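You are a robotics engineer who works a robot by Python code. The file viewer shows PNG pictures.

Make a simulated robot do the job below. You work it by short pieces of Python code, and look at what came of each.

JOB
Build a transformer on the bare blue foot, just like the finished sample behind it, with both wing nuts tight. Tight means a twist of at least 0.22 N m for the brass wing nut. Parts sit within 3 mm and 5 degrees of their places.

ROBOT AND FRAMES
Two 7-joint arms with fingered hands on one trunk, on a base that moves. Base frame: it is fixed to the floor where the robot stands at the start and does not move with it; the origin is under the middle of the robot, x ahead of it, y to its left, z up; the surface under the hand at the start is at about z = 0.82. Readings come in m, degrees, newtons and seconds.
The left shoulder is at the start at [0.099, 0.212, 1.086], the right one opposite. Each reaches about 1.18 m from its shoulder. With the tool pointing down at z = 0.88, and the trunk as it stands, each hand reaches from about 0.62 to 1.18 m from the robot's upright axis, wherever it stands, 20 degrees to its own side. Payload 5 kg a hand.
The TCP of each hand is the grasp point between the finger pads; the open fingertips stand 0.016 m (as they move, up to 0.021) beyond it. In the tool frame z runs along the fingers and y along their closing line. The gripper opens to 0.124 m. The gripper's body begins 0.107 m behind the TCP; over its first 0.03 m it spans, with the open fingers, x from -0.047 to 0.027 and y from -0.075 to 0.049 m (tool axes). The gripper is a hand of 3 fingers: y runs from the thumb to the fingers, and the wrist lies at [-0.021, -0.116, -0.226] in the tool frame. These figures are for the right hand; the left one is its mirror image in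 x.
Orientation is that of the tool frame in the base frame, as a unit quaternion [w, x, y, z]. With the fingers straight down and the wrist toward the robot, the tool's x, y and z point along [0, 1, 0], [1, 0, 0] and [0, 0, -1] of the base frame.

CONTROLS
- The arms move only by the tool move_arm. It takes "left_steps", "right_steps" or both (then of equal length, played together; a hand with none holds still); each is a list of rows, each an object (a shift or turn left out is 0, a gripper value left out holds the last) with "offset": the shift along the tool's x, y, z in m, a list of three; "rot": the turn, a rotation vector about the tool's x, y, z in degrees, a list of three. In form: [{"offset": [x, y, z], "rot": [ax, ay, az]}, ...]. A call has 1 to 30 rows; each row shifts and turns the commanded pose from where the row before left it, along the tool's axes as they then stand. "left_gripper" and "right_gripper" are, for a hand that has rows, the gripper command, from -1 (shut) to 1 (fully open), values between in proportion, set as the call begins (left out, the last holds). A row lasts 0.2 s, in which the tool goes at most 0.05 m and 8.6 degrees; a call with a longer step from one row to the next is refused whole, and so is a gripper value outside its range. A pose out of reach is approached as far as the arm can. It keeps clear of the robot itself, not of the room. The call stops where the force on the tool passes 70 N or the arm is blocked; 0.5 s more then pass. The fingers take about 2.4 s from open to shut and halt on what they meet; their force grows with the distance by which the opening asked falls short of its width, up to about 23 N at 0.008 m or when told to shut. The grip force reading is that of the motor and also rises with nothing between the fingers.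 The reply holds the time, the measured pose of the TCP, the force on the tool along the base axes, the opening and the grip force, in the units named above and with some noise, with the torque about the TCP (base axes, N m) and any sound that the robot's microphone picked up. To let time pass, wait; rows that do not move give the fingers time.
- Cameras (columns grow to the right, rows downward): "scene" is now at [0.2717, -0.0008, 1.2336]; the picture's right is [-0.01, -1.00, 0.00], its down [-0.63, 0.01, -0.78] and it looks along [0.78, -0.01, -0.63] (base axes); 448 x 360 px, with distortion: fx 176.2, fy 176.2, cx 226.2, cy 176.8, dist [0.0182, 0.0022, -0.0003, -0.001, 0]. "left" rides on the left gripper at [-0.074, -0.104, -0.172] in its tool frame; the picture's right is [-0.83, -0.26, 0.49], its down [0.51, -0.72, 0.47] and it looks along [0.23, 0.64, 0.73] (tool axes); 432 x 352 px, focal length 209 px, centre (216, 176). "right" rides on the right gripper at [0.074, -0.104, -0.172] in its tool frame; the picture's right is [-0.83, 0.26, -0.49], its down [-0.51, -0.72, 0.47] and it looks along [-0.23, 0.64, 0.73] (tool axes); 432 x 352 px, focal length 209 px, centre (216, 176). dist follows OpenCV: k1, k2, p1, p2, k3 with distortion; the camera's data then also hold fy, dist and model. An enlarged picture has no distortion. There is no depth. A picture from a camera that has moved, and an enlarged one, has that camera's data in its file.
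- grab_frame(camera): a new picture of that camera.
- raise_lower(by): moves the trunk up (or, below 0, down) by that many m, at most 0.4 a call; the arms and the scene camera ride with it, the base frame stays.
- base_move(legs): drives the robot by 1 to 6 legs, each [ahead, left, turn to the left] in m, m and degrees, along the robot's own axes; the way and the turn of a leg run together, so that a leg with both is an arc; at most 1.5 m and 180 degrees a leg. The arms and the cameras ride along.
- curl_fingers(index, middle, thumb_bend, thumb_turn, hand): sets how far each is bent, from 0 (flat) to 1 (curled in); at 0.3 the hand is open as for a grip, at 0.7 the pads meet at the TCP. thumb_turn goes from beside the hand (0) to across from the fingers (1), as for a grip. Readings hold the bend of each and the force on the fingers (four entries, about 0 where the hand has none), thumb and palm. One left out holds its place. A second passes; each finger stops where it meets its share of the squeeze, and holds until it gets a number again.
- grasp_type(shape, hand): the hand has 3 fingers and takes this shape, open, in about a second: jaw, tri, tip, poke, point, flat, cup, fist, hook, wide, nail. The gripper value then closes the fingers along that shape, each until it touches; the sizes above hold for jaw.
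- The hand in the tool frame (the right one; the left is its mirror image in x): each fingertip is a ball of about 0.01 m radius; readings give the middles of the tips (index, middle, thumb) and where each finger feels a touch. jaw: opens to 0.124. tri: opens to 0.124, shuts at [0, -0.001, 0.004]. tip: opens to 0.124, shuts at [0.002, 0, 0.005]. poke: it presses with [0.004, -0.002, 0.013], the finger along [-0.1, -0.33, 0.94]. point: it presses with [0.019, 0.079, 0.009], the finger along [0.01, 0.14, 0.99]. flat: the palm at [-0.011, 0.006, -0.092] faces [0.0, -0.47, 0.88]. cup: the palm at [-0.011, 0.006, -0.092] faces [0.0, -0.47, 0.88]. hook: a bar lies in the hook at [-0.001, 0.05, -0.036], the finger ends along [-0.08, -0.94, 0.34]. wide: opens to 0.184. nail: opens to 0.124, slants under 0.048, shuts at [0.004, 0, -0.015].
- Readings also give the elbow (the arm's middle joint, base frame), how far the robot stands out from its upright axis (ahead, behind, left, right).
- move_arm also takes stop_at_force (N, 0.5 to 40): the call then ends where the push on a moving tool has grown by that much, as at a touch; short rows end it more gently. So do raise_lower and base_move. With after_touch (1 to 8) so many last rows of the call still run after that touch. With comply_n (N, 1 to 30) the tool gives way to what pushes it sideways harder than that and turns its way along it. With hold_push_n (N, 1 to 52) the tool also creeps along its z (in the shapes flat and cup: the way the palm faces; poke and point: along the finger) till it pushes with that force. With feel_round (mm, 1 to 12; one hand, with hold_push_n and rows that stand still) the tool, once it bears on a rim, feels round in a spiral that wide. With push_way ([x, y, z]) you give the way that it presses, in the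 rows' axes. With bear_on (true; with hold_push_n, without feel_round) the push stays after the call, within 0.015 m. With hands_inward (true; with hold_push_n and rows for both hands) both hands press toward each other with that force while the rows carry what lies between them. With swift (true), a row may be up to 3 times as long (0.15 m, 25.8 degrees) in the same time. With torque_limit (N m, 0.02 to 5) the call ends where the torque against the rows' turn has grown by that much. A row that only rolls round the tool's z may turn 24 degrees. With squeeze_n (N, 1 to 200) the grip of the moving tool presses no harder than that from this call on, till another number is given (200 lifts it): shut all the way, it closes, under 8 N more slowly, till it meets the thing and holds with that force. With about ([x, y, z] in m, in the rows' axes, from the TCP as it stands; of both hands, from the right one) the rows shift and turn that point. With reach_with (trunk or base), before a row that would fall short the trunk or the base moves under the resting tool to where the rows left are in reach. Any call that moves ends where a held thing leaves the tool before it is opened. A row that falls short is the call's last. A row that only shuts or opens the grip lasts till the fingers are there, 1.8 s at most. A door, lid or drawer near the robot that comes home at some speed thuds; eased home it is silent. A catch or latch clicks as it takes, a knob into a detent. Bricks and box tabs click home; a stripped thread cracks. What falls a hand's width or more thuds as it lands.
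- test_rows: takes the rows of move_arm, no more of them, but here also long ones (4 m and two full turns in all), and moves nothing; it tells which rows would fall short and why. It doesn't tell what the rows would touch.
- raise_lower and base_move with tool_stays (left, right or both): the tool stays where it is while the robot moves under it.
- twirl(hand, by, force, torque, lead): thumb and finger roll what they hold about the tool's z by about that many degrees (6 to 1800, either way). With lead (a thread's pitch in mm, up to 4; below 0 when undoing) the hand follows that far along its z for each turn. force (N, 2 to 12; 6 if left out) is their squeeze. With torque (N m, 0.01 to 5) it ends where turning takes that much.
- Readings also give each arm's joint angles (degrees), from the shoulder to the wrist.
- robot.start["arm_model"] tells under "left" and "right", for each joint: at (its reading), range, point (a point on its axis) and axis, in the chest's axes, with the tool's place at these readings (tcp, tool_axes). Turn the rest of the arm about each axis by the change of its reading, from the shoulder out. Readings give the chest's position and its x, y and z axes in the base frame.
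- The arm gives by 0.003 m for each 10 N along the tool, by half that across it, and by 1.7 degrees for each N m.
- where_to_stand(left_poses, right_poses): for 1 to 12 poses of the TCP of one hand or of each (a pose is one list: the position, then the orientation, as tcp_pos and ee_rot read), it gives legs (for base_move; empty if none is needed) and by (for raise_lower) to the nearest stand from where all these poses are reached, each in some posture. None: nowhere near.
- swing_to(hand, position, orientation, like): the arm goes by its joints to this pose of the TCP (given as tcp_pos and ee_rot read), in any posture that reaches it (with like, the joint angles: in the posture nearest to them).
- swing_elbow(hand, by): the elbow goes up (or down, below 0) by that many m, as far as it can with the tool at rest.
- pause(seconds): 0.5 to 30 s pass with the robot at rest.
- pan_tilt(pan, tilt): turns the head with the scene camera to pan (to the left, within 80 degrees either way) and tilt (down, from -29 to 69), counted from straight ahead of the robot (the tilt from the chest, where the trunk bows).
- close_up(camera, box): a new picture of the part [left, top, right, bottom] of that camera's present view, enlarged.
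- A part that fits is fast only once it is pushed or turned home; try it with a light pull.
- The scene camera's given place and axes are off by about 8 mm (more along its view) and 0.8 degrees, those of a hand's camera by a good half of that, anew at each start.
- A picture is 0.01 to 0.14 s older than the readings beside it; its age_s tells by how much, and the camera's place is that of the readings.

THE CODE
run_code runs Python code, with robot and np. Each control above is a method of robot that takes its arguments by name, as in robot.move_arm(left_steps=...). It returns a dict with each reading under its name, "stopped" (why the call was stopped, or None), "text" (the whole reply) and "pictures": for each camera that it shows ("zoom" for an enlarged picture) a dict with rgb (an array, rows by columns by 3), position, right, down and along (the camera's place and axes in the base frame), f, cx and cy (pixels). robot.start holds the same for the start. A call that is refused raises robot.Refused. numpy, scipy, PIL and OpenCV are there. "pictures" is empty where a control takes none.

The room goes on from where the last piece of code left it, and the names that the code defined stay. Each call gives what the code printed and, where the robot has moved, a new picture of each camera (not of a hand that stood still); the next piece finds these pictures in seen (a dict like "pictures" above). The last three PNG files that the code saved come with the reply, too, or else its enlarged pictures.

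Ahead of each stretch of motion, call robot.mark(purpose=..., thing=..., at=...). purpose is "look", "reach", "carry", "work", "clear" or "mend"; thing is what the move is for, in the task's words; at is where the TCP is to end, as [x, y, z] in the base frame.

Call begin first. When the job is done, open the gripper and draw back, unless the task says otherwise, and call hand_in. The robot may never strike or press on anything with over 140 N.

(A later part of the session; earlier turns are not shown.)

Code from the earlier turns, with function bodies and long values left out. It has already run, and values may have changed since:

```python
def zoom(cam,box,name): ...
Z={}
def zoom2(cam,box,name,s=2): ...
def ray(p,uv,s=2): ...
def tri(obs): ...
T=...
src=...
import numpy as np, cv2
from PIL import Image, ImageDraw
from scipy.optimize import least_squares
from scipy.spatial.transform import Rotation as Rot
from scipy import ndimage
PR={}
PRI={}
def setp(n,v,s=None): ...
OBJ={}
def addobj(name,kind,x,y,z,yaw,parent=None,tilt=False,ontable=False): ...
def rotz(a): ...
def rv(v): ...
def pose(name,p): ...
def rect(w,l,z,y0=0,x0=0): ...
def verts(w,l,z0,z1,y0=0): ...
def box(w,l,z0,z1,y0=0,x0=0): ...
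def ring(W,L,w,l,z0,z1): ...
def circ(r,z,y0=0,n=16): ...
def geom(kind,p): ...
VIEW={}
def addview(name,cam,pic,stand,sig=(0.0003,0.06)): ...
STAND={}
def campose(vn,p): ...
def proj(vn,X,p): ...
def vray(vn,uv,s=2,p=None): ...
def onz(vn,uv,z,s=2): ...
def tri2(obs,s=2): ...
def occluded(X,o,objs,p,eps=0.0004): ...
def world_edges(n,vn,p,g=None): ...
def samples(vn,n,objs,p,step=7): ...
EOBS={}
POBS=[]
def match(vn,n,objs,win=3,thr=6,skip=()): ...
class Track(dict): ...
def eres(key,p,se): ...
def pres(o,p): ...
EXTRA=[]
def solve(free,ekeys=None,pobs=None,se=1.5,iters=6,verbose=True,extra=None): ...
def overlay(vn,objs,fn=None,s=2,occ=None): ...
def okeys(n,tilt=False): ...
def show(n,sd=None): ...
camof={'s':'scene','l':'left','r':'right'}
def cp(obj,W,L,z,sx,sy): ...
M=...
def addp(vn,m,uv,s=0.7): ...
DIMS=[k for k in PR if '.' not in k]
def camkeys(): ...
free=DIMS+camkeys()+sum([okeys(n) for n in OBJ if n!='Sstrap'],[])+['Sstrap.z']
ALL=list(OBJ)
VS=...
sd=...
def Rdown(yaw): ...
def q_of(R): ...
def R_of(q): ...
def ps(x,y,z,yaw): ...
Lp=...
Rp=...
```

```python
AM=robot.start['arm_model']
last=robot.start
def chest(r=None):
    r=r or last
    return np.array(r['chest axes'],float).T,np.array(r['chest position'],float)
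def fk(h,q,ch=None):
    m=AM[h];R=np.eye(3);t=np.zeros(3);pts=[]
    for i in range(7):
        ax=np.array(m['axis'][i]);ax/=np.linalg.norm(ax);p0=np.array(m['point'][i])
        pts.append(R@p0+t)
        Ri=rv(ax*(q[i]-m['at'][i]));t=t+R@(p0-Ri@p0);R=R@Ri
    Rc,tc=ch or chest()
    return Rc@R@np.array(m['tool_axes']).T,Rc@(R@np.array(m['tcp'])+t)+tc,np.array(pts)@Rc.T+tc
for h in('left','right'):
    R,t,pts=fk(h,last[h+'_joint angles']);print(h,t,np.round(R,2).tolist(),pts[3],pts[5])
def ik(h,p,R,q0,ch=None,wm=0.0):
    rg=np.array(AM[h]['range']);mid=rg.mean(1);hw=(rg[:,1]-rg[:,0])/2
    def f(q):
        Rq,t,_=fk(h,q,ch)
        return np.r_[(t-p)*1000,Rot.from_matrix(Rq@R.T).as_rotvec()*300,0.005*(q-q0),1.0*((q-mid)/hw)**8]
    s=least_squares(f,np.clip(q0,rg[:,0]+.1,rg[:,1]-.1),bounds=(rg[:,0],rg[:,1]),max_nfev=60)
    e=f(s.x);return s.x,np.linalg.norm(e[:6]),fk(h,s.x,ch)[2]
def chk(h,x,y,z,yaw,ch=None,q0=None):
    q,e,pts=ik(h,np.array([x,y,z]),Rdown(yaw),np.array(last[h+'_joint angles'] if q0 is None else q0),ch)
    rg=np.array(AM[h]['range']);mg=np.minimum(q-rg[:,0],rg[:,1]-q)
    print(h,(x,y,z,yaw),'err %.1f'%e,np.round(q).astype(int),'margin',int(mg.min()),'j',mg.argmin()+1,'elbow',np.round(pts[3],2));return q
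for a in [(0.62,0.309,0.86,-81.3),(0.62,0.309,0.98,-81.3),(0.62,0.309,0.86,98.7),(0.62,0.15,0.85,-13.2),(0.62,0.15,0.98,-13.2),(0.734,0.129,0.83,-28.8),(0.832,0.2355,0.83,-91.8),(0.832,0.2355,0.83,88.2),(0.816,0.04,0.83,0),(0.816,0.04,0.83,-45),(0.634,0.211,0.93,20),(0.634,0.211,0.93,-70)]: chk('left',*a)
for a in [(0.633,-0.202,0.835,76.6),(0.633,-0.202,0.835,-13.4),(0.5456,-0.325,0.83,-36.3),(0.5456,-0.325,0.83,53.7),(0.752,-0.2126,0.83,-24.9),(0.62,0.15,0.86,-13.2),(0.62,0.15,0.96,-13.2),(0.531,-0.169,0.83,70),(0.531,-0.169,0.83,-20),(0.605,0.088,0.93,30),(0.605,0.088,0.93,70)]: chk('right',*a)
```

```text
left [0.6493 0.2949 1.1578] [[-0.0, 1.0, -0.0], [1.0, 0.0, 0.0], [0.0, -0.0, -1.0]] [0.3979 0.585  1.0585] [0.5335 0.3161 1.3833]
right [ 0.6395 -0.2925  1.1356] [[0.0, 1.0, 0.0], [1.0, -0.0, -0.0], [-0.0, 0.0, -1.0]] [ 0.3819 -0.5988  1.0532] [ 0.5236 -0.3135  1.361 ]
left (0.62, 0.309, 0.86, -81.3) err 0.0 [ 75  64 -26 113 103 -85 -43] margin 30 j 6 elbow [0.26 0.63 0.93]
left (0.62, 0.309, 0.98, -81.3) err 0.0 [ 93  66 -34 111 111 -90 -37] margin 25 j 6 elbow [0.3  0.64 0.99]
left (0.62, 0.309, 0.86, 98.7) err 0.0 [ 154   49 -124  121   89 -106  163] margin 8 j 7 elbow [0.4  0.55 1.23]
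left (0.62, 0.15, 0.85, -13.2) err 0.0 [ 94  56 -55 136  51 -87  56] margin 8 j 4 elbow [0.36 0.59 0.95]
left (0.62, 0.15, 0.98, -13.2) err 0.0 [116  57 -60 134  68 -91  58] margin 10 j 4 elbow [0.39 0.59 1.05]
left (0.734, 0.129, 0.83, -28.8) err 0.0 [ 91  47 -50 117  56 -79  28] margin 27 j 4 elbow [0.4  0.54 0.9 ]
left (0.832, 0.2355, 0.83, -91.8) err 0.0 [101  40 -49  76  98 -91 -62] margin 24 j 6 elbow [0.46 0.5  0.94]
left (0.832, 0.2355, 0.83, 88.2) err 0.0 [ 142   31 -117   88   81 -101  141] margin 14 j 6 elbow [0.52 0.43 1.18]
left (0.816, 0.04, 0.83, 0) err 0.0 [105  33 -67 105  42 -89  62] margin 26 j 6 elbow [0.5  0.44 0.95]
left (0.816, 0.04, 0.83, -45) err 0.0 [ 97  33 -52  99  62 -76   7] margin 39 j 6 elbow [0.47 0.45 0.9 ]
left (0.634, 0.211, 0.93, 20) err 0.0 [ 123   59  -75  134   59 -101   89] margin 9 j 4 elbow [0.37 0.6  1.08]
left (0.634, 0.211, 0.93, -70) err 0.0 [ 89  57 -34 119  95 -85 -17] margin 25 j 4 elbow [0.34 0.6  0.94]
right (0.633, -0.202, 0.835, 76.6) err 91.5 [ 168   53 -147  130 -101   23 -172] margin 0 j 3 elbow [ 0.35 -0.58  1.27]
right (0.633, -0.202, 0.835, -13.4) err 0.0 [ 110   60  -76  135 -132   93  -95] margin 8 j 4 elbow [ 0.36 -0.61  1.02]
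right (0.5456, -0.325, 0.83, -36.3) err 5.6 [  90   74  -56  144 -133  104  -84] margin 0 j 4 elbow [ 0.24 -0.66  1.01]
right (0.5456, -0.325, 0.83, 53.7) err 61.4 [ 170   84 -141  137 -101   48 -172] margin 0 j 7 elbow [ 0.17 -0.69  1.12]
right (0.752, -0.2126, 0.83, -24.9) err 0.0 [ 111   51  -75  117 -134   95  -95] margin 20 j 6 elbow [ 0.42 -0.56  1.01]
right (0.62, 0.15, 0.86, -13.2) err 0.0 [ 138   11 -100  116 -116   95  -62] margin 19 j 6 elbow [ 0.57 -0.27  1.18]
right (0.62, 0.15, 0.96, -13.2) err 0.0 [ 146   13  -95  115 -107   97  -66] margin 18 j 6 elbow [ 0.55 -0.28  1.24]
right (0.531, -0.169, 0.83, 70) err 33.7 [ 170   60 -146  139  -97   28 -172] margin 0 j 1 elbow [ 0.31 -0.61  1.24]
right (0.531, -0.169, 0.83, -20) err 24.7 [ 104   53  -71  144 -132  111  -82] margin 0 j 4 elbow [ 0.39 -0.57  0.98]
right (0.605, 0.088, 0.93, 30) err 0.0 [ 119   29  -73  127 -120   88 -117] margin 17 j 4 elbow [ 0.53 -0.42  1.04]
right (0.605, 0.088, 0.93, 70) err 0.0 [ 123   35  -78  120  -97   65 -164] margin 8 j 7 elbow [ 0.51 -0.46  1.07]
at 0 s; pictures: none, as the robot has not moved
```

```python
def cur(h,r=None):
    r=r or last
    return np.array(r[h+'_tcp_pos'],float),R_of(r[h+'_ee_rot'])
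def rows_from(p0,R0,wps):
    rows=[]
    for p,R in wps:
        rows.append({'offset':(R0.T@(np.array(p)-p0)).tolist(),'rot':np.degrees(Rot.from_matrix(R0.T@R).as_rotvec()).tolist()});p0,R0=np.array(p,float),R
    return rows
def tst(h,*wps):
    p0,R0=cur(h);r=robot.test_rows(**{h+'_steps':rows_from(p0,R0,[(w[:3],Rdown(w[3])) for w in wps])});print(h,wps[-1],'->',r['text'][:400])
tst('left',(0.62,0.309,0.95,-81.3),(0.62,0.309,0.86,-81.3),(0.62,0.309,0.95,-81.3),(0.62,0.15,0.95,-13.2),(0.62,0.15,0.87,-13.2))
tst('left',(0.832,0.2355,0.9,-91.8),(0.832,0.2355,0.83,-91.8))
tst('left',(0.633,-0.1,0.95,-103.4),(0.633,-0.202,0.835,-103.4))
tst('right',(0.633,-0.202,0.95,-103.4),(0.633,-0.202,0.835,-103.4))
tst('right',(0.633,-0.202,0.95,76.6),(0.633,-0.202,0.835,76.6))
tst('right',(0.633,-0.202,0.95,-13.4),(0.633,-0.202,0.835,-13.4),(0.633,-0.202,0.95,-13.4),(0.62,0.15,0.95,-13.2),(0.62,0.15,0.87,-13.2))
tst('right',(0.5456,-0.325,0.95,-36.3),(0.5456,-0.325,0.83,-36.3))
tst('right',(0.531,-0.169,0.95,-20),(0.531,-0.169,0.83,-20))
# nut wing directions
for vn,a,b in (('s_nut2',(434,519),(351,637)),('r_cop',(207,374),(43,445)),('s_strap',(857,285),(771,295)),('l_strap',(778,65),(700,122))):
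    A=onz(vn,a,PR['zt']+0.021);B=onz(vn,b,PR['zt']+0.021);print(vn,A,B,(A+B)/2,np.linalg.norm(A-B),np.degrees(np.arctan2(*(A-B)[[1,0]])))
Rc,tc=chest()
for back in (0,0.08,0.12):
    print('back',back);ch=(Rc,tc-[back,0,0])
    for a in [(0.633,-0.202,0.835,-103.4),(0.633,-0.202,0.835,-13.4),(0.5456,-0.325,0.83,-36.3),(0.531,-0.169,0.83,-20),(0.531,-0.169,0.83,-110),(0.62,0.15,0.86,-13.2)]: chk('right',*a,ch=ch)
    for a in [(0.633,-0.202,0.835,-103.4),(0.5456,-0.325,0.83,-36.3),(0.531,-0.169,0.83,-110),(0.832,0.2355,0.83,-91.8),(0.62,0.15,0.86,-13.2)]: chk('left',*a,ch=ch)
```

```text
left (0.62, 0.15, 0.87, -13.2) -> every row is in reach
left fingertips at the last pose, as now bent (base frame): [[0.687, 0.125, 0.865], [0.692, 0.149, 0.864], [0.549, 0.166, 0.868]]
left (0.832, 0.2355, 0.83, -91.8) -> every row is in reach
left fingertips at the last pose, as now bent (base frame): [[0.82, 0.164, 0.825], [0.845, 0.164, 0.824], [0.834, 0.307, 0.827]]
left (0.633, -0.202, 0.835, -103.4) -> every row is in reach
left fingertips at the last pose, as now bent (base frame): [[0.608, -0.269, 0.831], [0.632, -0.275, 0.83], [0.65, -0.132, 0.833]]
right (0.633, -0.202, 0.835, -103.4) -> every row is in reach
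right fingertips at the last pose, as now bent (base frame): [[0.626, -0.273, 0.831], [0.601, -0.269, 0.83], [0.65, -0.132, 0.833]]
right (0.633, -0.202, 0.835, 76.6) -> right hand would fall short: row 1, 2 (row 1: joint 7 at its end (1 is at the shoulder); short by 0.076 m and 30.0 degrees; another posture of the arm reaches the last pose; with reach_with the robot looks for a place from which the rows are in reach)
right fingertips at the last pose, as now bent (base frame): [[0.641, -0.131, 0.831], [0.666, -0.136, 0.83], [0.617, -0.272, 0.833]]
right (0.62, 0.15, 0.87, -13.2) -> every row is in reach
right fingertips at the last pose, as now bent (base frame): [[0.692, 0.142, 0.866], [0.687, 0.118, 0.865], [0.551, 0.166, 0.867]]
right (0.5456, -0.325, 0.83, -36.3) -> right hand would fall short: row 2 (row 2: joint 4 at its end (1 is at the shoulder); short by 0.1 m and 0.0 degrees; the last pose is in reach with the trunk moved by 0.05 m; with reach_with the robot looks for a place from which the rows are in reach)
right fingertips at the last pose, as now bent (base frame): [[0.609, -0.36, 0.826], [0.595, -0.381, 0.825], [0.488, -0.283, 0.828]]
right (0.531, -0.169, 0.83, -20) -> right hand would fall short: row 1, 2 (row 1: joint 4 at its end (1 is at the shoulder); short by 0.04 m and 3.0 degrees; the last pose is in reach with the trunk moved by 0.1 m; with reach_with the robot looks for a place from which the rows are in reach)
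right fingertips at the last pose, as now bent (base frame): [[0.601, -0.185, 0.826], [0.594, -0.209, 0.825], [0.464, -0.145, 0.827]]
s_nut2 [ 0.5399 -0.1784  0.8365] [ 0.5143 -0.1548  0.8365] [ 0.5271 -0.1666  0.8365] 0.034836020994228376 -42.66471409278747
r_cop [ 0.543  -0.1818  0.8365] [ 0.5189 -0.1587  0.8365] [ 0.531  -0.1702  0.8365] 0.03337531657262374 -43.816628299275806
s_strap [0.8145 0.0255 0.8365] [0.8094 0.0527 0.8365] [0.812  0.0391 0.8365] 0.02770486575836133 -79.34541441074778
l_strap [0.8165 0.0258 0.8365] [0.8119 0.055  0.8365] [0.8142 0.0404 0.8365] 0.02949730813600548 -81.03020084052163
back 0
right (0.633, -0.202, 0.835, -103.4) err 0.0 [ 150   35 -123  115  -81  103   -4] margin 12 j 6 elbow [ 0.48 -0.46  1.24]
right (0.633, -0.202, 0.835, -13.4) err 0.0 [ 110   60  -76  135 -132   93  -95] margin 8 j 4 elbow [ 0.36 -0.61  1.02]
right (0.5456, -0.325, 0.83, -36.3) err 5.6 [  90   74  -56  144 -133  104  -84] margin 0 j 4 elbow [ 0.24 -0.66  1.01]
right (0.531, -0.169, 0.83, -20) err 24.7 [ 104   53  -71  144 -132  111  -82] margin 0 j 4 elbow [ 0.39 -0.57  0.98]
right (0.531, -0.169, 0.83, -110) err 0.0 [ 150   34 -120  126  -74  101   15] margin 13 j 6 elbow [ 0.49 -0.45  1.24]
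right (0.62, 0.15, 0.86, -13.2) err 0.0 [ 138   11 -100  116 -116   95  -62] margin 19 j 6 elbow [ 0.57 -0.27  1.18]
left (0.633, -0.202, 0.835, -103.4) err 0.0 [ 98  12 -59  98  82 -83 -28] margin 31 j 6 elbow [0.53 0.28 0.88]
left (0.5456, -0.325, 0.83, -36.3) err 0.0 [112   1 -82 111  44 -89  68] margin 24 j 2 elbow [0.56 0.18 0.97]
left (0.531, -0.169, 0.83, -110) err 0.0 [ 96  17 -61 113  84 -84 -24] margin 30 j 4 elbow [0.51 0.32 0.86]
left (0.832, 0.2355, 0.83, -91.8) err 0.0 [101  40 -49  76  98 -91 -62] margin 24 j 6 elbow [0.46 0.5  0.94]
left (0.62, 0.15, 0.86, -13.2) err 0.0 [ 96  56 -56 136  53 -87  56] margin 8 j 4 elbow [0.36 0.59 0.96]
back 0.08
right (0.633, -0.202, 0.835, -103.4) err 0.0 [ 148   31 -123  102  -83  102  -13] margin 12 j 6 elbow [ 0.42 -0.43  1.23]
right (0.633, -0.202, 0.835, -13.4) err 0.0 [ 106   55  -70  124 -134   92 -104] margin 20 j 4 elbow [ 0.31 -0.58  0.99]
right (0.5456, -0.325, 0.83, -36.3) err 0.0 [ 110   70  -77  134 -132   98  -84] margin 9 j 4 elbow [ 0.21 -0.65  1.04]
right (0.531, -0.169, 0.83, -20) err 0.0 [ 115   55  -83  137 -132  100  -82] margin 6 j 4 elbow [ 0.32 -0.58  1.03]
right (0.531, -0.169, 0.83, -110) err 0.0 [ 149   31 -122  115  -75  102    5] margin 13 j 6 elbow [ 0.42 -0.43  1.24]
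right (0.62, 0.15, 0.86, -13.2) err 0.0 [ 133   13  -97  107 -121   94  -73] margin 20 j 6 elbow [ 0.49 -0.28  1.14]
left (0.633, -0.202, 0.835, -103.4) err 0.0 [101   9 -57  85  84 -85 -38] margin 30 j 6 elbow [0.46 0.25 0.9 ]
left (0.5456, -0.325, 0.83, -36.3) err 0.0 [108   2 -77 102  43 -86  57] margin 24 j 2 elbow [0.48 0.19 0.95]
left (0.531, -0.169, 0.83, -110) err 0.0 [ 98  16 -59 102  86 -85 -33] margin 29 j 6 elbow [0.44 0.31 0.88]
left (0.832, 0.2355, 0.83, -91.8) err 0.0 [109  32 -54  55  98 -92 -72] margin 23 j 6 elbow [0.43 0.44 0.98]
left (0.62, 0.15, 0.86, -13.2) err 0.0 [ 96  51 -54 124  52 -86  49] margin 19 j 4 elbow [0.31 0.56 0.94]
back 0.12
right (0.633, -0.202, 0.835, -103.4) err 0.0 [ 147   28 -123   95  -84  102  -18] margin 12 j 6 elbow [ 0.39 -0.41  1.22]
right (0.633, -0.202, 0.835, -13.4) err 0.0 [ 107   52  -70  118 -134   90 -107] margin 25 j 6 elbow [ 0.29 -0.57  0.99]
right (0.5456, -0.325, 0.83, -36.3) err 0.0 [ 110   67  -76  128 -132   97  -86] margin 15 j 4 elbow [ 0.19 -0.64  1.03]
right (0.531, -0.169, 0.83, -20) err 0.0 [ 115   53  -82  132 -132   98  -86] margin 12 j 4 elbow [ 0.29 -0.57  1.03]
right (0.531, -0.169, 0.83, -110) err 0.0 [ 149   30 -122  109  -76  102    1] margin 13 j 6 elbow [ 0.38 -0.42  1.24]
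right (0.62, 0.15, 0.86, -13.2) err 0.0 [ 130   13  -94  101 -123   93  -78] margin 21 j 6 elbow [ 0.45 -0.28  1.12]
left (0.633, -0.202, 0.835, -103.4) err 0.0 [103   7 -56  77  84 -85 -43] margin 29 j 2 elbow [0.43 0.24 0.91]
left (0.5456, -0.325, 0.83, -36.3) err 0.0 [110   2 -77  97  45 -82  54] margin 25 j 2 elbow [0.44 0.19 0.96]
left (0.531, -0.169, 0.83, -110) err 0.0 [ 99  14 -58  95  87 -86 -38] margin 29 j 6 elbow [0.41 0.3  0.89]
left (0.832, 0.2355, 0.83, -91.8) err 0.0 [113  25 -52  40  94 -94 -79] margin 21 j 6 elbow [0.42 0.38 1.  ]
left (0.62, 0.15, 0.86, -13.2) err 0.0 [ 97  48 -54 118  52 -85  45] margin 25 j 4 elbow [0.29 0.55 0.94]
at 0 s; pictures: scene
```

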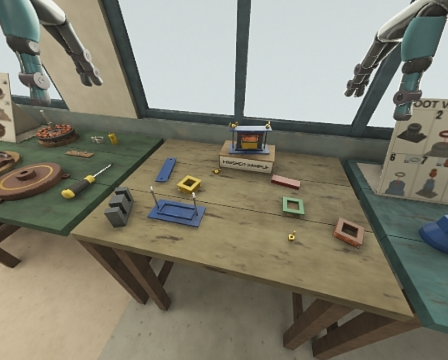

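```python
LOG=[]
def brief(r,hs=('left','right')):
    print('t',r.get('t'),'stopped:',r['stopped'])
    for h in hs:
        p,R=cur(h,r);yaw=np.degrees(np.arctan2(R[1,1],R[0,1]))
        print(' ',h,p,'yaw %.2f'%yaw,'tilt',np.round(np.degrees(R[:2,2]),2),'F',r[h+'_contact_force'],'M',r[h+'_moment'],'w',r[h+'_width'],'g',r[h+'_gripper_force'],'ff',r[h+'_finger forces'])
        print('     tips',r[h+'_fingertips'],'q',r[h+'_joint angles'])
    known=set(robot.start.keys())
    ex={k:v for k,v in r.items() if k not in known}
    if ex: print('  extra',ex)
def upd(r,hs=('left','right'),quiet=False):
    global last
    last=r;LOG.append({k:v for k,v in r.items() if k!='pictures'})
    if not quiet: brief(r,hs)
    return r
def v6(h):
    p,R=cur(h);yaw=np.degrees(np.arctan2(R[1,1],R[0,1]));e=np.degrees(Rot.from_matrix(R@Rdown(yaw).T).as_rotvec())
    return np.r_[p,yaw,e[0],e[1]]
def R6(v): return rv([v[4],v[5],0])@Rdown(v[3])
def full(v): return np.r_[np.array(v,float),np.zeros(6-len(v))]
def smooth(start,wps,vs=0.04,ws=7.5,rad=0.04,n=None):
    W=[full(start)]+[full(w) for w in wps]
    def dist(a,b): return max(np.linalg.norm(a[:3]-b[:3])/vs,np.linalg.norm(a[3:]-b[3:])/ws,1e-6)
    pts=[W[0]]
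    for i in range(1,len(W)-1):
        a,b,c=W[i-1:i+2];r=rad/vs
        A=b+(a-b)*min(0.5,r/dist(a,b));C=b+(c-b)*min(0.5,r/dist(b,c))
        pts+=[(1-t)**2*A+2*t*(1-t)*b+t*t*C for t in np.linspace(0,1,12)]
    pts.append(W[-1]);pts=np.array(pts)
    s=np.r_[0,np.cumsum([dist(pts[i],pts[i+1]) for i in range(len(pts)-1)])]
    N=n or max(2,int(np.ceil(s[-1]))+2)
    prof=np.minimum(np.minimum(np.arange(1,N+1),np.arange(N,0,-1))/3.0,1);u=np.cumsum(prof)/prof.sum()*s[-1]
    return [np.array([np.interp(x,s,pts[:,j]) for j in range(6)]) for x in u]
CMD={}
def mkrows(h,seq,start=None):
    s=CMD[h] if start is None else start
    return rows_from(s[:3],R6(s),[(v[:3],R6(v)) for v in seq])
def gw(w): return float(np.clip(2*w/0.124-1,-1,1))
def go(h,wps,w=None,vs=0.04,ws=7.5,rad=0.04,hold=0,test=True,quiet=False,n=None,**kw):
    seq=smooth(CMD[h],wps,vs,ws,rad,n);seq+=[seq[-1]]*hold
    rows=mkrows(h,seq);assert len(rows)<=30,len(rows)
    if test:
        t=robot.test_rows(**{h+'_steps':rows})['text']
        if 'every row is in reach' not in t: print(t);raise RuntimeError('reach')
    a={h+'_steps':rows}
    if w is not None:a[h+'_gripper']=gw(w)
    r=robot.move_arm(**a,**kw);upd(r,(h,),quiet)
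    CMD[h]=seq[-1].copy()
    if not quiet: print('  cmd-meas mm',np.round((CMD[h]-v6(h))[:3]*1000,1),np.round((CMD[h]-v6(h))[3:],2))
    return r
robot.mark(purpose='reach',thing='E core',at=[0.62,0.306,0.93])
r=upd(robot.base_move(legs=[[-0.08,0,0]]));print(r['text'])
```

```text
t 1.7 stopped: None
  left [0.5739 0.2966 1.1576] yaw 0.16 tilt [-0.08 -0.08] F [0.0, -1.1, -0.7] M [-0.04, 0.02, 0.01] w 0.1238 g 0.0 ff [0.0, 0.0, 0.0, 0.0, 0.0, 0.0]
     tips [[-0.0087, 0.071, 0.0045], [0.0163, 0.0705, 0.005], [-0.0002, -0.0722, 0.0019]] q [115.1, 53.7, -32.1, 117.9, 72.4, -115.2, 46.4]
  right [ 0.5651 -0.2906  1.1358] yaw 0.16 tilt [0. 0.] F [0.0, 0.1, 0.7] M [0.04, 0.04, -0.03] w 0.1237 g 0.0 ff [0.0, 0.0, 0.1, 0.0, 0.1, 0.1]
     tips [[0.0089, 0.0709, 0.0042], [-0.0164, 0.0717, 0.0048], [-0.0001, -0.0724, 0.0018]] q [113.5, 56.1, -33.3, 121.1, -106.7, 112.7, -131.6]
t: 1.7
left_tcp_pos: [0.5739, 0.2966, 1.1576]
left_ee_rot: [0.0, 0.706, 0.708, -0.001]
left_contact_force: [0.0, -1.1, -0.7]
left_moment: [-0.04, 0.02, 0.01]
left_width: 0.1238
left_gripper_force: 0.0
left_shape: jaw
left_bend: [0.3, 0.3, 0.3, 0.97]
left_finger forces: [0.0, 0.0, 0.0, 0.0, 0.0, 0.0]
left_fingertips: [[-0.0087, 0.071, 0.0045], [0.0163, 0.0705, 0.005], [-0.0002, -0.0722, 0.0019]]
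left_joint angles: [115.1, 53.7, -32.1, 117.9, 72.4, -115.2, 46.4]
left_elbow: [0.321, 0.5878, 1.0603]
right_tcp_pos: [0.5651, -0.2906, 1.1358]
right_ee_rot: [0.0, 0.706, 0.708, 0.0]
right_contact_force: [0.0, 0.1, 0.7]
right_moment: [0.04, 0.04, -0.03]
right_width: 0.1237
right_gripper_force: 0.0
right_shape: jaw
right_bend: [0.3, 0.3, 0.3, 0.97]
right_finger forces: [0.0, 0.0, 0.1, 0.0, 0.1, 0.1]
right_fingertips: [[0.0089, 0.0709, 0.0042], [-0.0164, 0.0717, 0.0048], [-0.0001, -0.0724, 0.0018]]
right_joint angles: [113.5, 56.1, -33.3, 121.1, -106.7, 112.7, -131.6]
right_elbow: [0.3057, -0.5957, 1.0528]
trunk travel left (down, up): [-0.275, 0.289]
robot x, y, heading: [-0.0738, 0.0002, 0.1]
stands out: [0.746, 0.297, 0.683, 0.694]
chest position: [0.0069, 0.0004, 1.098]
chest axes: [[0.8067, 0.0015, -0.5909], [-0.0019, 1.0, 0.0], [0.5909, 0.0011, 0.8067]]
head pan, tilt: [-0.5, 38.9]
at 2 s; pictures: scene, right, left
```

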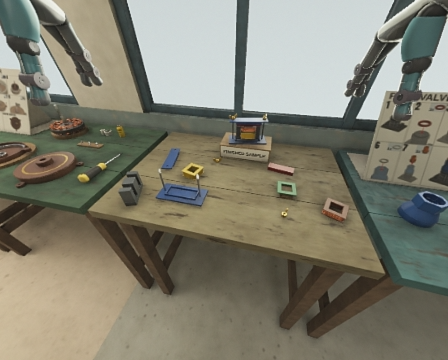

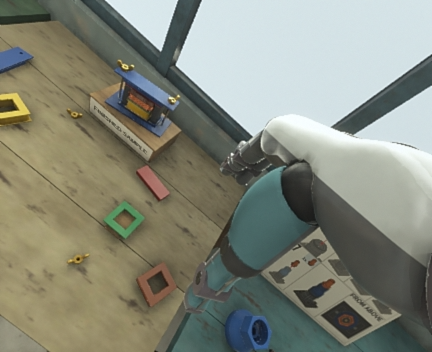

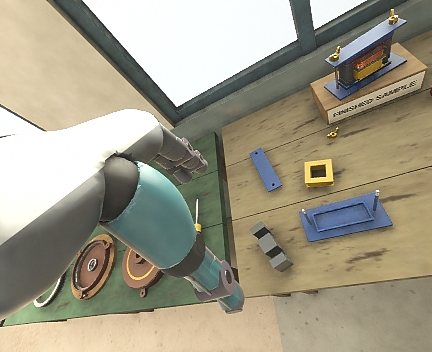

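```python
setp('ep.x',0,0.002);setp('ep.y',0,0.002);setp('ep.a',0,0.2)
_campose=campose
def campose(vn,p):
    R,t=_campose(vn,p)
    if VIEW[vn]['stand']=='st0':
        Q=rotz(p['ep.a']);return Q@R,Q@t+np.array([p['ep.x'],p['ep.y'],0])
    return R,t
def frame(cam,stand):
    vn=f'{stand}_{cam}'
    if vn not in VIEW: addview(vn,cam,robot.grab_frame(camera=cam)['pictures'][cam],stand)
    return vn
def snap(cam,stand,name,objs=None,pts=None,mar=0.18,save=False):
    vf=frame(cam,stand);h,w=VIEW[vf]['pic']['rgb'].shape[:2]
    X=np.array(pts) if pts is not None else np.concatenate([world_edges(n,vf,PR).reshape(-1,3) for n in objs])
    uv=proj(vf,X,PR);lo,hi=uv.min(0),uv.max(0);c=(lo+hi)/2;sz=(hi-lo)*(1+mar)+4
    sw=min(w,max(sz[0],sz[1]*w/h,w/6));sh=sw*h/w
    x0=np.clip(c[0]-sw/2,0,w-sw);y0=np.clip(c[1]-sh/2,0,h-sh)
    pic=robot.close_up(camera=cam,box=[int(x0),int(y0),int(x0+sw),int(y0+sh)])['pictures']['zoom']
    vn=f'{stand}_{cam[0]}_{name}';addview(vn,cam,pic,stand)
    if save: raw(vn)
    return vn
def raw(vn,s=2):
    im=Image.fromarray(VIEW[vn]['pic']['rgb']);im.resize((im.width*s,im.height*s),Image.LANCZOS).save(vn+'.png')
def standkeys(st): return [k for k in PR if k.startswith(st+'.')]
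V1={}
for cam,groups in (('scene',[['foot'],['core'],['strap'],['yel'],['bar'],['green'],['cop'],['Sfoot','Sstrap']]),('left',[['foot'],['core'],['strap'],['yel'],['Sfoot','Sstrap']]),('right',[['bar'],['green'],['cop'],['yel'],['Sfoot','Sstrap']])):
    for g in groups: V1[snap(cam,'st1',g[0],g)]=g
def gfree(): return DIMS+camkeys()+['ep.x','ep.y','ep.a']+sum([okeys(n) for n in OBJ if n[0]!='S' or n=='Sfoot'],[])+['Sstrap.z']
overlay('st1_l_foot',['foot'],'o0')
for w in (5,3,2):
    for vn,g in V1.items():
        for n in g: match(vn,n,ALL,win=w)
    sd=solve(gfree(),iters=3)
print({k:(round(PR[k]*1000,1)) for k in DIMS})
for n in ['foot','core','yel','strap','bar','green','cop','nut1','nut2','Sfoot']: show(n,sd)
print({k:round(PR[k],4) for k in camkeys() if k.count('.')==1},PR['ep.x'],PR['ep.y'],PR['ep.a'])
overlay('st1_r_green',['green'],'o1');overlay('st1_l_core',['core'],'o2')
```

```text
edge med px 0.3464802959584777 n 7421
pt rms 0.8273935999196104
edge med px 0.28448624678523315 n 7601
pt rms 0.8292524427412687
edge med px 0.2745177937768306 n 7590
pt rms 0.826014385612601
{'zt': 816.1, 'fw': 72.1, 'fl': 157.1, 'fh': 5.7, 'rw': 42.1, 'rl': 106.7, 'rh': 7.0, 'iw': 34.6, 'il': 98.8, 'sy': 62.7, 'sh': 97.6, 'sr': 2.7, 'T': 31.9, 'L': 96.5, 'H': 63.0, 'leg': 15.7, 'mid': 31.8, 'yoke': 16.0, 'bh': 15.6, 'yW': 60.6, 'yL': 60.6, 'yw': 35.1, 'yl': 34.8, 'yh': 23.2, 'cW': 60.4, 'cL': 60.1, 'cw': 35.5, 'cl': 35.6, 'ch': 19.0, 'ft': 1.2, 'gW': 60.5, 'gL': 60.2, 'gw': 35.0, 'gl': 35.1, 'gh': 4.0, 'pw': 40.2, 'pl': 151.4, 'pt': 3.6, 'lh': 8.3, 'll': 96.0, 'lt': 2.0, 'hr': 3.9, 'nr': 7.0, 'nh': 10.2, 'ni': 3.0, 'wr': 17.0, 'wh': 21.0, 'wt': 3.0}
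foot [0.6204 0.1496 0.8161] yaw -13.26 up [0. 0.] [2.5, 2.41, 0.0, 0.22, 0.0, 0.0]
core [0.6209 0.309  0.8161] yaw -81.34 up [0. 0.] [2.7, 2.88, 0.0, 0.22, 0.0, 0.0]
yel [0.7346 0.1293 0.8161] yaw -28.82 up [0. 0.] [2.83, 2.53, 0.0, 0.25, 0.0, 0.0]
strap [0.8322 0.2352 0.8161] yaw -91.88 up [0. 0.] [3.29, 2.94, 0.0, 0.22, 0.0, 0.0]
bar [ 0.7528 -0.2124  0.8161] yaw -24.87 up [0. 0.] [2.98, 2.76, 0.0, 0.25, 0.0, 0.0]
green [ 0.6337 -0.2018  0.8308] yaw -13.42 up [0. 0.] [2.59, 2.56, 3.19, 0.24, 0.0, 0.0]
cop [ 0.5462 -0.3248  0.8161] yaw -36.33 up [0. 0.] [2.61, 2.91, 0.0, 0.23, 0.0, 0.0]
nut1 [0.8162 0.0395 0.8161] yaw 0.00 up [0. 0.] [3.14, 2.6, 0.0, 30.0, 0.0, 0.0]
nut2 [ 0.5317 -0.1689  0.8161] yaw 0.00 up [0. 0.] [2.37, 2.4, 0.0, 30.0, 0.0, 0.0]
Sfoot [ 0.8894 -0.0884  0.8783] yaw -1.41 up [0. 0.] [3.43, 2.78, 2.99, 0.22, 0.0, 0.0]
{'scene.t0': -0.0024, 'scene.r0': -0.3366, 'scene.t1': -0.0061, 'scene.r1': -0.3016, 'scene.t2': -0.0038, 'scene.r2': -0.0884, 'scene.f': -0.0016, 'left.t0': 0.0028, 'left.r0': 0.0165, 'left.t1': 0.0018, 'left.r1': 0.0811, 'left.t2': 0.0019, 'left.r2': 0.2159, 'left.f': -0.0028, 'right.t0': 0.0014, 'right.r0': 0.2719, 'right.t1': -0.0016, 'right.r1': -0.0718, 'right.t2': -0.0025, 'right.r2': 0.1341, 'right.f': -0.0001} 0.0007432683114952212 0.0008109905737530541 -0.022904908459022197
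at 2 s; pictures: o0.png, o1.png, o2.png
```

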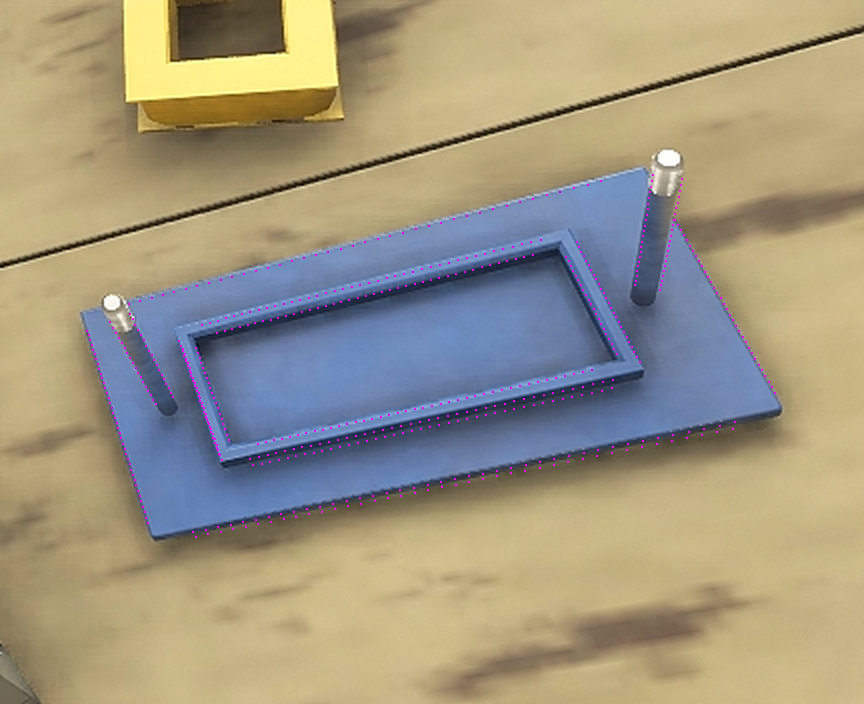

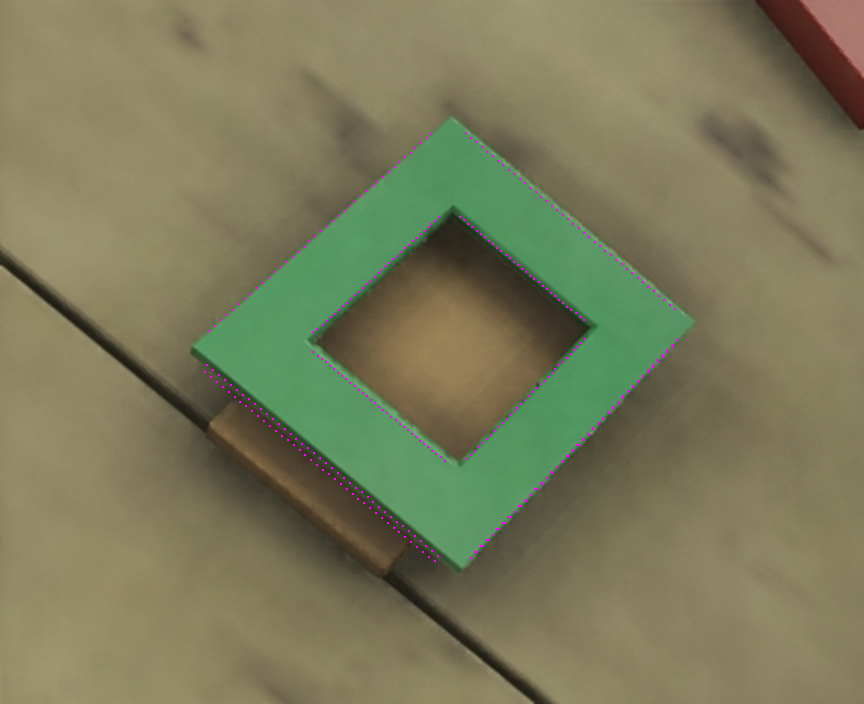

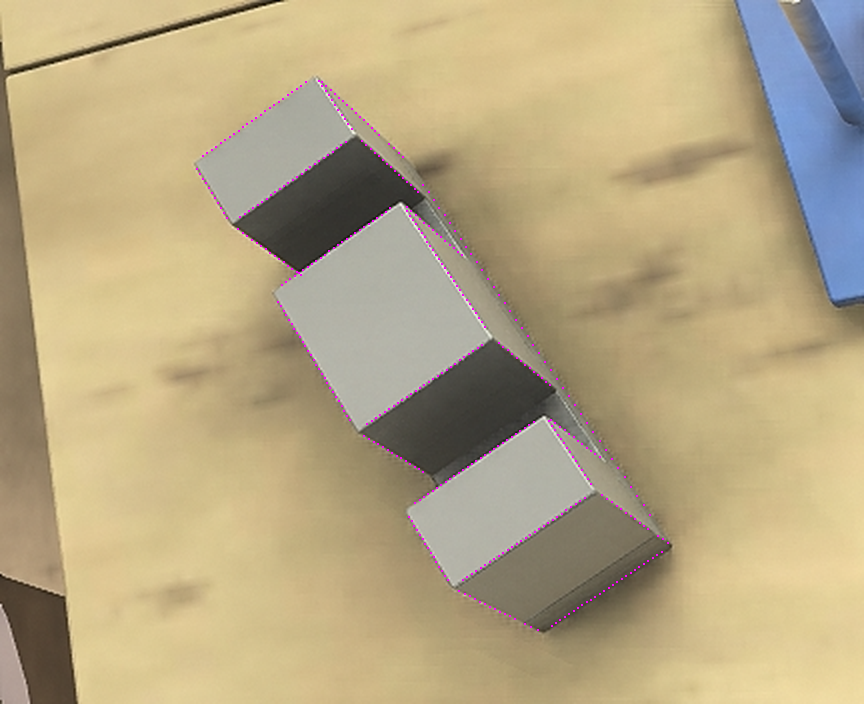

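```python
CMD['left']=v6('left');CMD['right']=v6('right')
robot.mark(purpose='reach',thing='E core',at=[0.618,0.3085,0.925])
r=go('left',[(0.612,0.307,1.0,-60),(0.618,0.3085,0.925,-81.3)],w=0.062,rad=0.08)
```

```text
t 4.9 stopped: None
  left [0.6143 0.3071 0.9257] yaw -81.28 tilt [ 0.24 -0.1 ] F [-0.5, -0.4, 0.6] M [-0.01, 0.0, -0.03] w 0.0626 g 0.1 ff [0.1, 0.1, 0.1, 0.0, 0.1, 0.0]
     tips [[-0.0081, 0.0407, 0.0052], [0.0149, 0.042, 0.0054], [0.0003, -0.042, 0.0028]] q [91.7, 57.7, -34.8, 101.8, 103.4, -90.8, -42.7]
  extra {"left joints allow a turn about the tool's z of": [130.0, -200.0]}
  cmd-meas mm [ 3.7  1.4 -0.7] [-0.02  0.1   0.24]
at 5 s; pictures: scene, left
```

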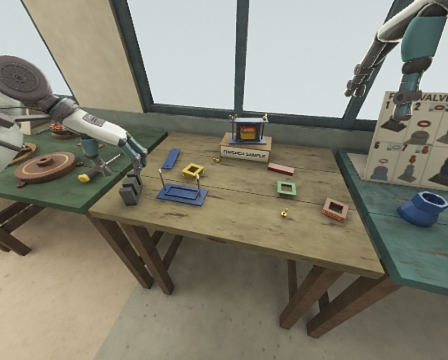

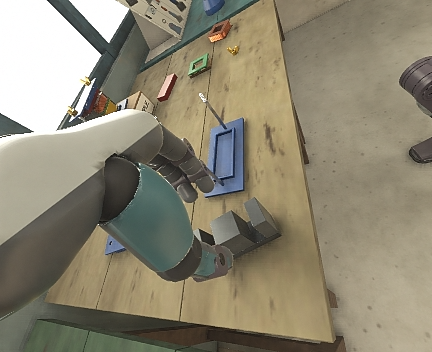

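```python
print(last['text'])
V2={}
for g in (['core'],['foot'],['cop'],['green'],['bar']): V2[snap('left','st2',g[0],g)]=g
overlay('st2_l_core',['core'],'o0');overlay('st2_l_foot',['foot'],'o1');overlay('st2_l_green',['green'],'o2')
```

```text
t: 4.9
left_tcp_pos: [0.6143, 0.3071, 0.9257]
left_ee_rot: [0.001, 0.997, 0.076, 0.002]
left_contact_force: [-0.5, -0.4, 0.6]
left_moment: [-0.01, 0.0, -0.03]
left_width: 0.0626
left_gripper_force: 0.1
left_shape: jaw
left_bend: [0.5, 0.5, 0.5, 1.0]
left_finger forces: [0.1, 0.1, 0.1, 0.0, 0.1, 0.0]
left_fingertips: [[-0.0081, 0.0407, 0.0052], [0.0149, 0.042, 0.0054], [0.0003, -0.042, 0.0028]]
left_joint angles: [91.7, 57.7, -34.8, 101.8, 103.4, -90.8, -42.7]
left_elbow: [0.2644, 0.6072, 0.9585]
right_tcp_pos: [0.5642, -0.2903, 1.135]
right_ee_rot: [0.0, 0.706, 0.708, 0.0]
right_contact_force: [0.0, -0.6, 0.0]
right_moment: [0.0, 0.0, 0.01]
right_width: 0.1237
right_gripper_force: 0.1
right_shape: jaw
right_bend: [0.3, 0.3, 0.3, 0.97]
right_finger forces: [0.1, 0.0, 0.0, 0.1, 0.1, 0.0]
right_fingertips: [[0.0089, 0.0709, 0.0042], [-0.0164, 0.0717, 0.0048], [-0.0001, -0.0724, 0.0018]]
right_joint angles: [113.5, 56.1, -33.3, 121.1, -106.7, 112.6, -131.6]
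right_elbow: [0.3075, -0.5983, 1.0532]
left joints allow a turn about the tool's z of: [130.0, -200.0]
trunk travel left (down, up): [-0.275, 0.289]
robot x, y, heading: [-0.074, 0.0002, 0.1]
stands out: [0.756, 0.297, 0.7, 0.694]
chest position: [0.0058, 0.0005, 1.0988]
chest axes: [[0.8075, 0.0016, -0.5899], [-0.0019, 1.0, 0.0], [0.5899, 0.0011, 0.8075]]
head pan, tilt: [-0.5, 38.9]
at 5 s; pictures: o0.png, o1.png, o2.png
```

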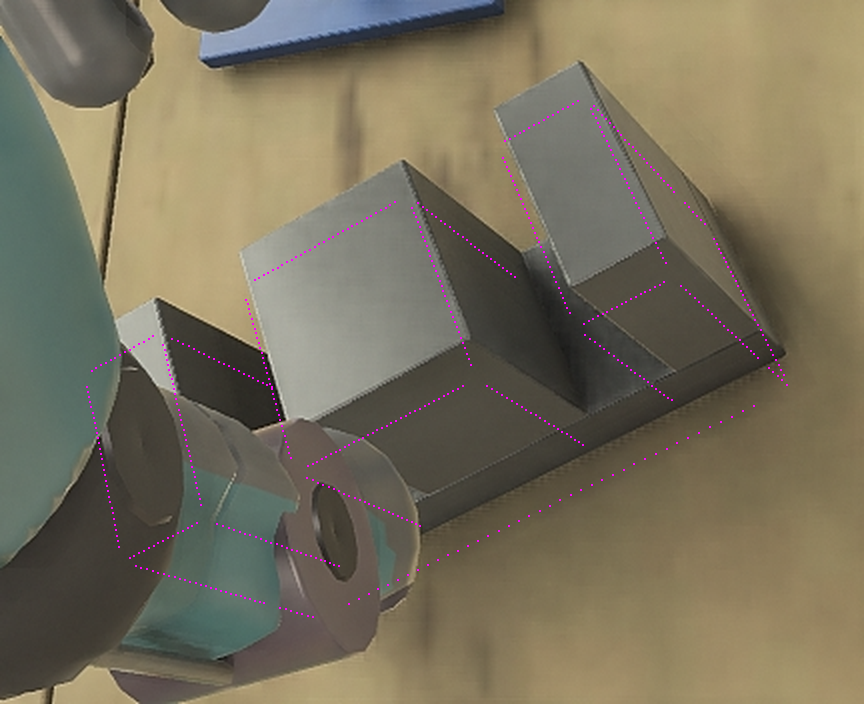

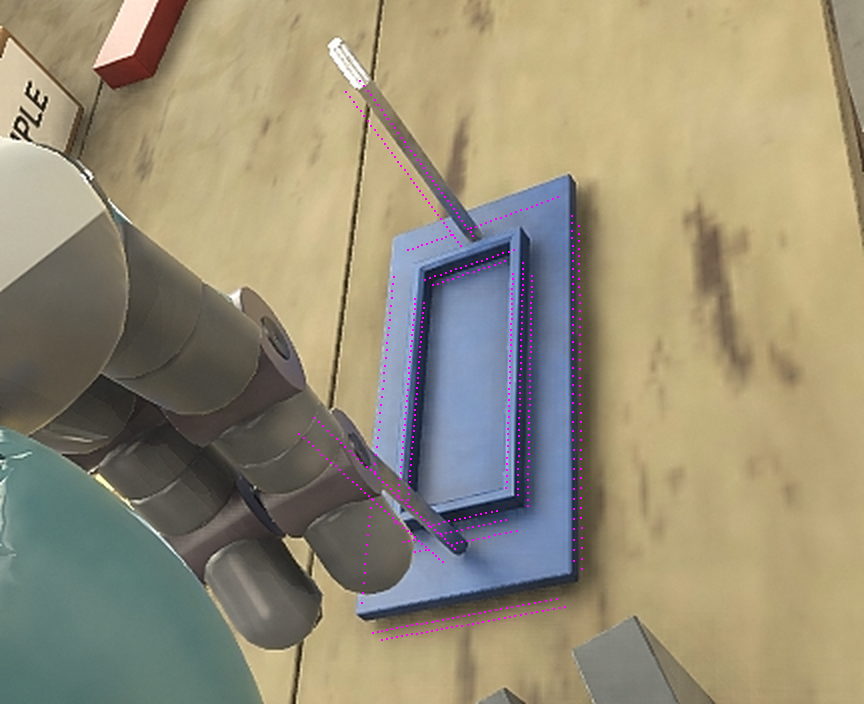

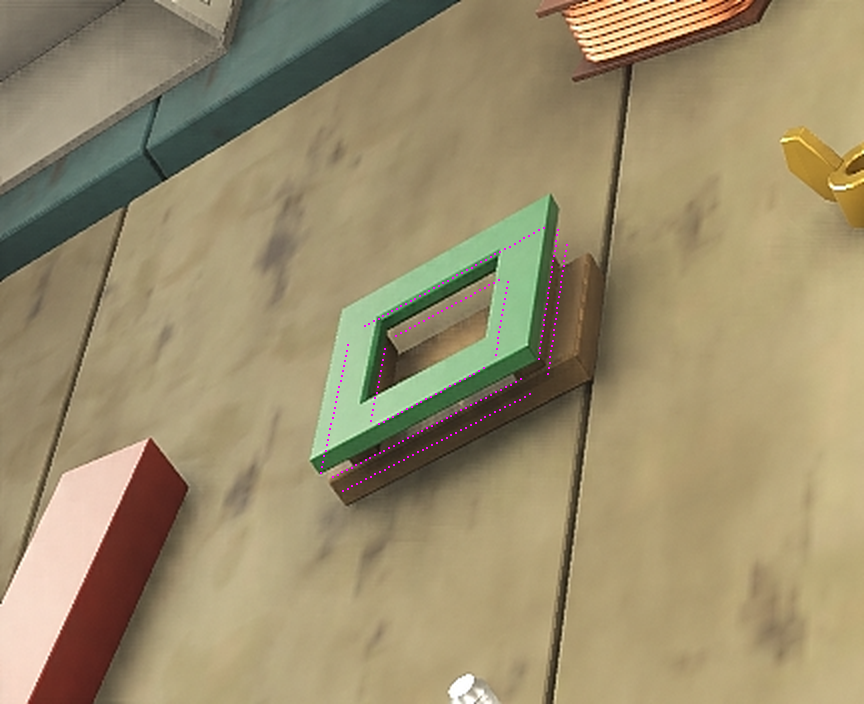

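```python
v='st2_l_core'
addp(v,cp('core','T','mid',['H'],1,-1),(404,159));addp(v,cp('core','T','mid',['H'],1,1),(240,251));addp(v,cp('core','T','mid',['H'],-1,-1),(467,336))
addp(v,cp('core','T','L',['H'],1,-1),(581,61));addp(v,cp('core','T','L',['H'],-1,-1),(667,236));addp(v,cp('core','T','L',[],-1,-1),(786,352))
addp(v,('core',lambda p:(p['T']/2,-p['L']/2+p['leg'],p['H'])),(494,111));addp(v,('core',lambda p:(-p['T']/2,-p['L']/2+p['leg'],p['H'])),(570,287));addp(v,('core',lambda p:(p['T']/2,p['L']/2-p['leg'],p['H'])),(157,298))
addp(v,('core',lambda p:(-p['T']/2,-p['mid']/2,p['yoke'])),(586,412),1.0);addp(v,('core',lambda p:(-p['T']/2,-p['L']/2+p['leg'],p['yoke'])),(678,372),1.0)
v='st2_l_foot'
addp(v,cp('foot','fw','fl',['fh'],-1,-1),(570,175));addp(v,cp('foot','fw','fl',['fh'],1,-1),(393,238));addp(v,cp('foot','fw','fl',['fh'],-1,1),(573,573));addp(v,cp('foot','fw','fl',['fh'],1,1),(357,614))
addp(v,M['studR'],(335,42),1.0);addp(v,cp('foot','rw','rl',['fh','rh'],-1,-1),(521,227));addp(v,cp('foot','rw','rl',['fh','rh'],-1,1),(519,495))
v='st2_l_green'
for sx,sy,uv in ((-1,-1,(552,194)),(-1,1,(529,347)),(1,1,(310,460)),(1,-1,(343,309))): addp(v,cp('green','gW','gL',['gh'],sx,sy),uv)
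VIEW['st2_l_core']['masks']=[[(0,0),(160,0),(160,110),(110,200),(130,340),(200,400),(290,410),(400,440),(430,520),(420,620),(200,704),(0,704)]]
VIEW['st2_l_foot']['masks']=[[(0,130),(110,190),(300,320),(385,460),(420,540),(400,600),(320,640),(260,704),(0,704)]]
sd=solve(gfree(),iters=6)
VS.update(V1);VS.update(V2)
def rematch(VV,wins=(3,2),free=None,it=3):
    for w in wins:
        for vn,g in VV.items():
            for n in g: match(vn,n,ALL,win=w)
        sd=solve(free or gfree(),iters=it)
    return sd
sd=rematch(VS,(4,3,2))
def report():
    print({k:(round(PR[k]*1000,1)) for k in DIMS})
    for n in OBJ:
        if n[0]!='S': show(n,sd)
    print({k:round(PR[k],4) for k in camkeys() if k.count('.')==1},PR['ep.x'],PR['ep.y'],PR['ep.a'])
report();print({k:round(PR[k],4) for k in standkeys('st2')})
overlay('st2_l_core',['core'],'o0');overlay('st2_l_foot',['foot'],'o1');overlay('st2_l_green',['green'],'o2')
```

```text
edge med px 0.2711767171069125 n 7590
pt rms 0.887530657031493
edge med px 0.30034900605040604 n 8586
pt rms 0.8806675756404484
edge med px 0.27549332155037065 n 8554
pt rms 0.886633580207049
edge med px 0.26023929434759163 n 8477
pt rms 0.8966868492557646
{'zt': 821.8, 'fw': 71.1, 'fl': 155.0, 'fh': 5.7, 'rw': 41.6, 'rl': 105.3, 'rh': 7.0, 'iw': 34.5, 'il': 97.6, 'sy': 61.9, 'sh': 96.6, 'sr': 2.7, 'T': 31.4, 'L': 95.3, 'H': 61.9, 'leg': 15.5, 'mid': 31.4, 'yoke': 15.3, 'bh': 15.5, 'yW': 59.8, 'yL': 59.9, 'yw': 34.7, 'yl': 34.8, 'yh': 22.8, 'cW': 59.6, 'cL': 59.4, 'cw': 35.1, 'cl': 35.1, 'ch': 18.9, 'ft': 1.2, 'gW': 59.7, 'gL': 59.5, 'gw': 34.7, 'gl': 34.7, 'gh': 4.2, 'pw': 39.6, 'pl': 149.4, 'pt': 3.6, 'lh': 8.1, 'll': 96.0, 'lt': 2.0, 'hr': 3.8, 'nr': 7.0, 'nh': 10.1, 'ni': 3.0, 'wr': 17.0, 'wh': 21.0, 'wt': 3.0}
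foot [0.6169 0.1492 0.8218] yaw -13.05 up [0. 0.] [0.59, 0.49, 0.0, 0.19, 0.0, 0.0]
core [0.617  0.3069 0.8218] yaw -81.21 up [0. 0.] [0.42, 0.41, 0.0, 0.2, 0.0, 0.0]
yel [0.7297 0.1296 0.8218] yaw -28.63 up [0. 0.] [0.71, 0.69, 0.0, 0.22, 0.0, 0.0]
strap [0.8255 0.2345 0.8218] yaw -91.72 up [0. 0.] [0.68, 0.89, 0.0, 0.2, 0.0, 0.0]
bar [ 0.7489 -0.2077  0.8218] yaw -24.60 up [0. 0.] [1.7, 1.21, 0.0, 0.22, 0.0, 0.0]
green [ 0.6316 -0.1977  0.8361] yaw -13.23 up [0. 0.] [1.63, 1.07, 2.19, 0.21, 0.0, 0.0]
cop [ 0.5457 -0.3198  0.8218] yaw -36.08 up [0. 0.] [2.02, 1.32, 0.0, 0.2, 0.0, 0.0]
nut1 [0.8105 0.0412 0.8218] yaw 0.00 up [0. 0.] [1.1, 1.02, 0.0, 30.0, 0.0, 0.0]
nut2 [ 0.5308 -0.1659  0.8218] yaw 0.00 up [0. 0.] [1.54, 1.05, 0.0, 30.0, 0.0, 0.0]
{'scene.t0': -0.0032, 'scene.r0': -0.3952, 'scene.t1': -0.0083, 'scene.r1': -0.397, 'scene.t2': -0.0025, 'scene.r2': -0.2359, 'scene.f': -0.0013, 'left.t0': 0.0043, 'left.r0': -0.0946, 'left.t1': 0.0025, 'left.r1': 0.0854, 'left.t2': 0.0017, 'left.r2': 0.1267, 'left.f': -0.0033, 'right.t0': -0.0037, 'right.r0': 0.3957, 'right.t1': -0.0027, 'right.r1': 0.0265, 'right.t2': -0.0038, 'right.r2': -0.0431, 'right.f': -0.0009} 0.000298251126362328 2.2638499186409486e-05 0.052076363876574716
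{'st2.left.t0': 0.0001, 'st2.left.r0': 0.0041, 'st2.left.t1': 0.0001, 'st2.left.r1': -0.0245, 'st2.left.t2': 0.0001, 'st2.left.r2': 0.0332}
at 5 s; pictures: o0.png, o1.png, o2.png
```

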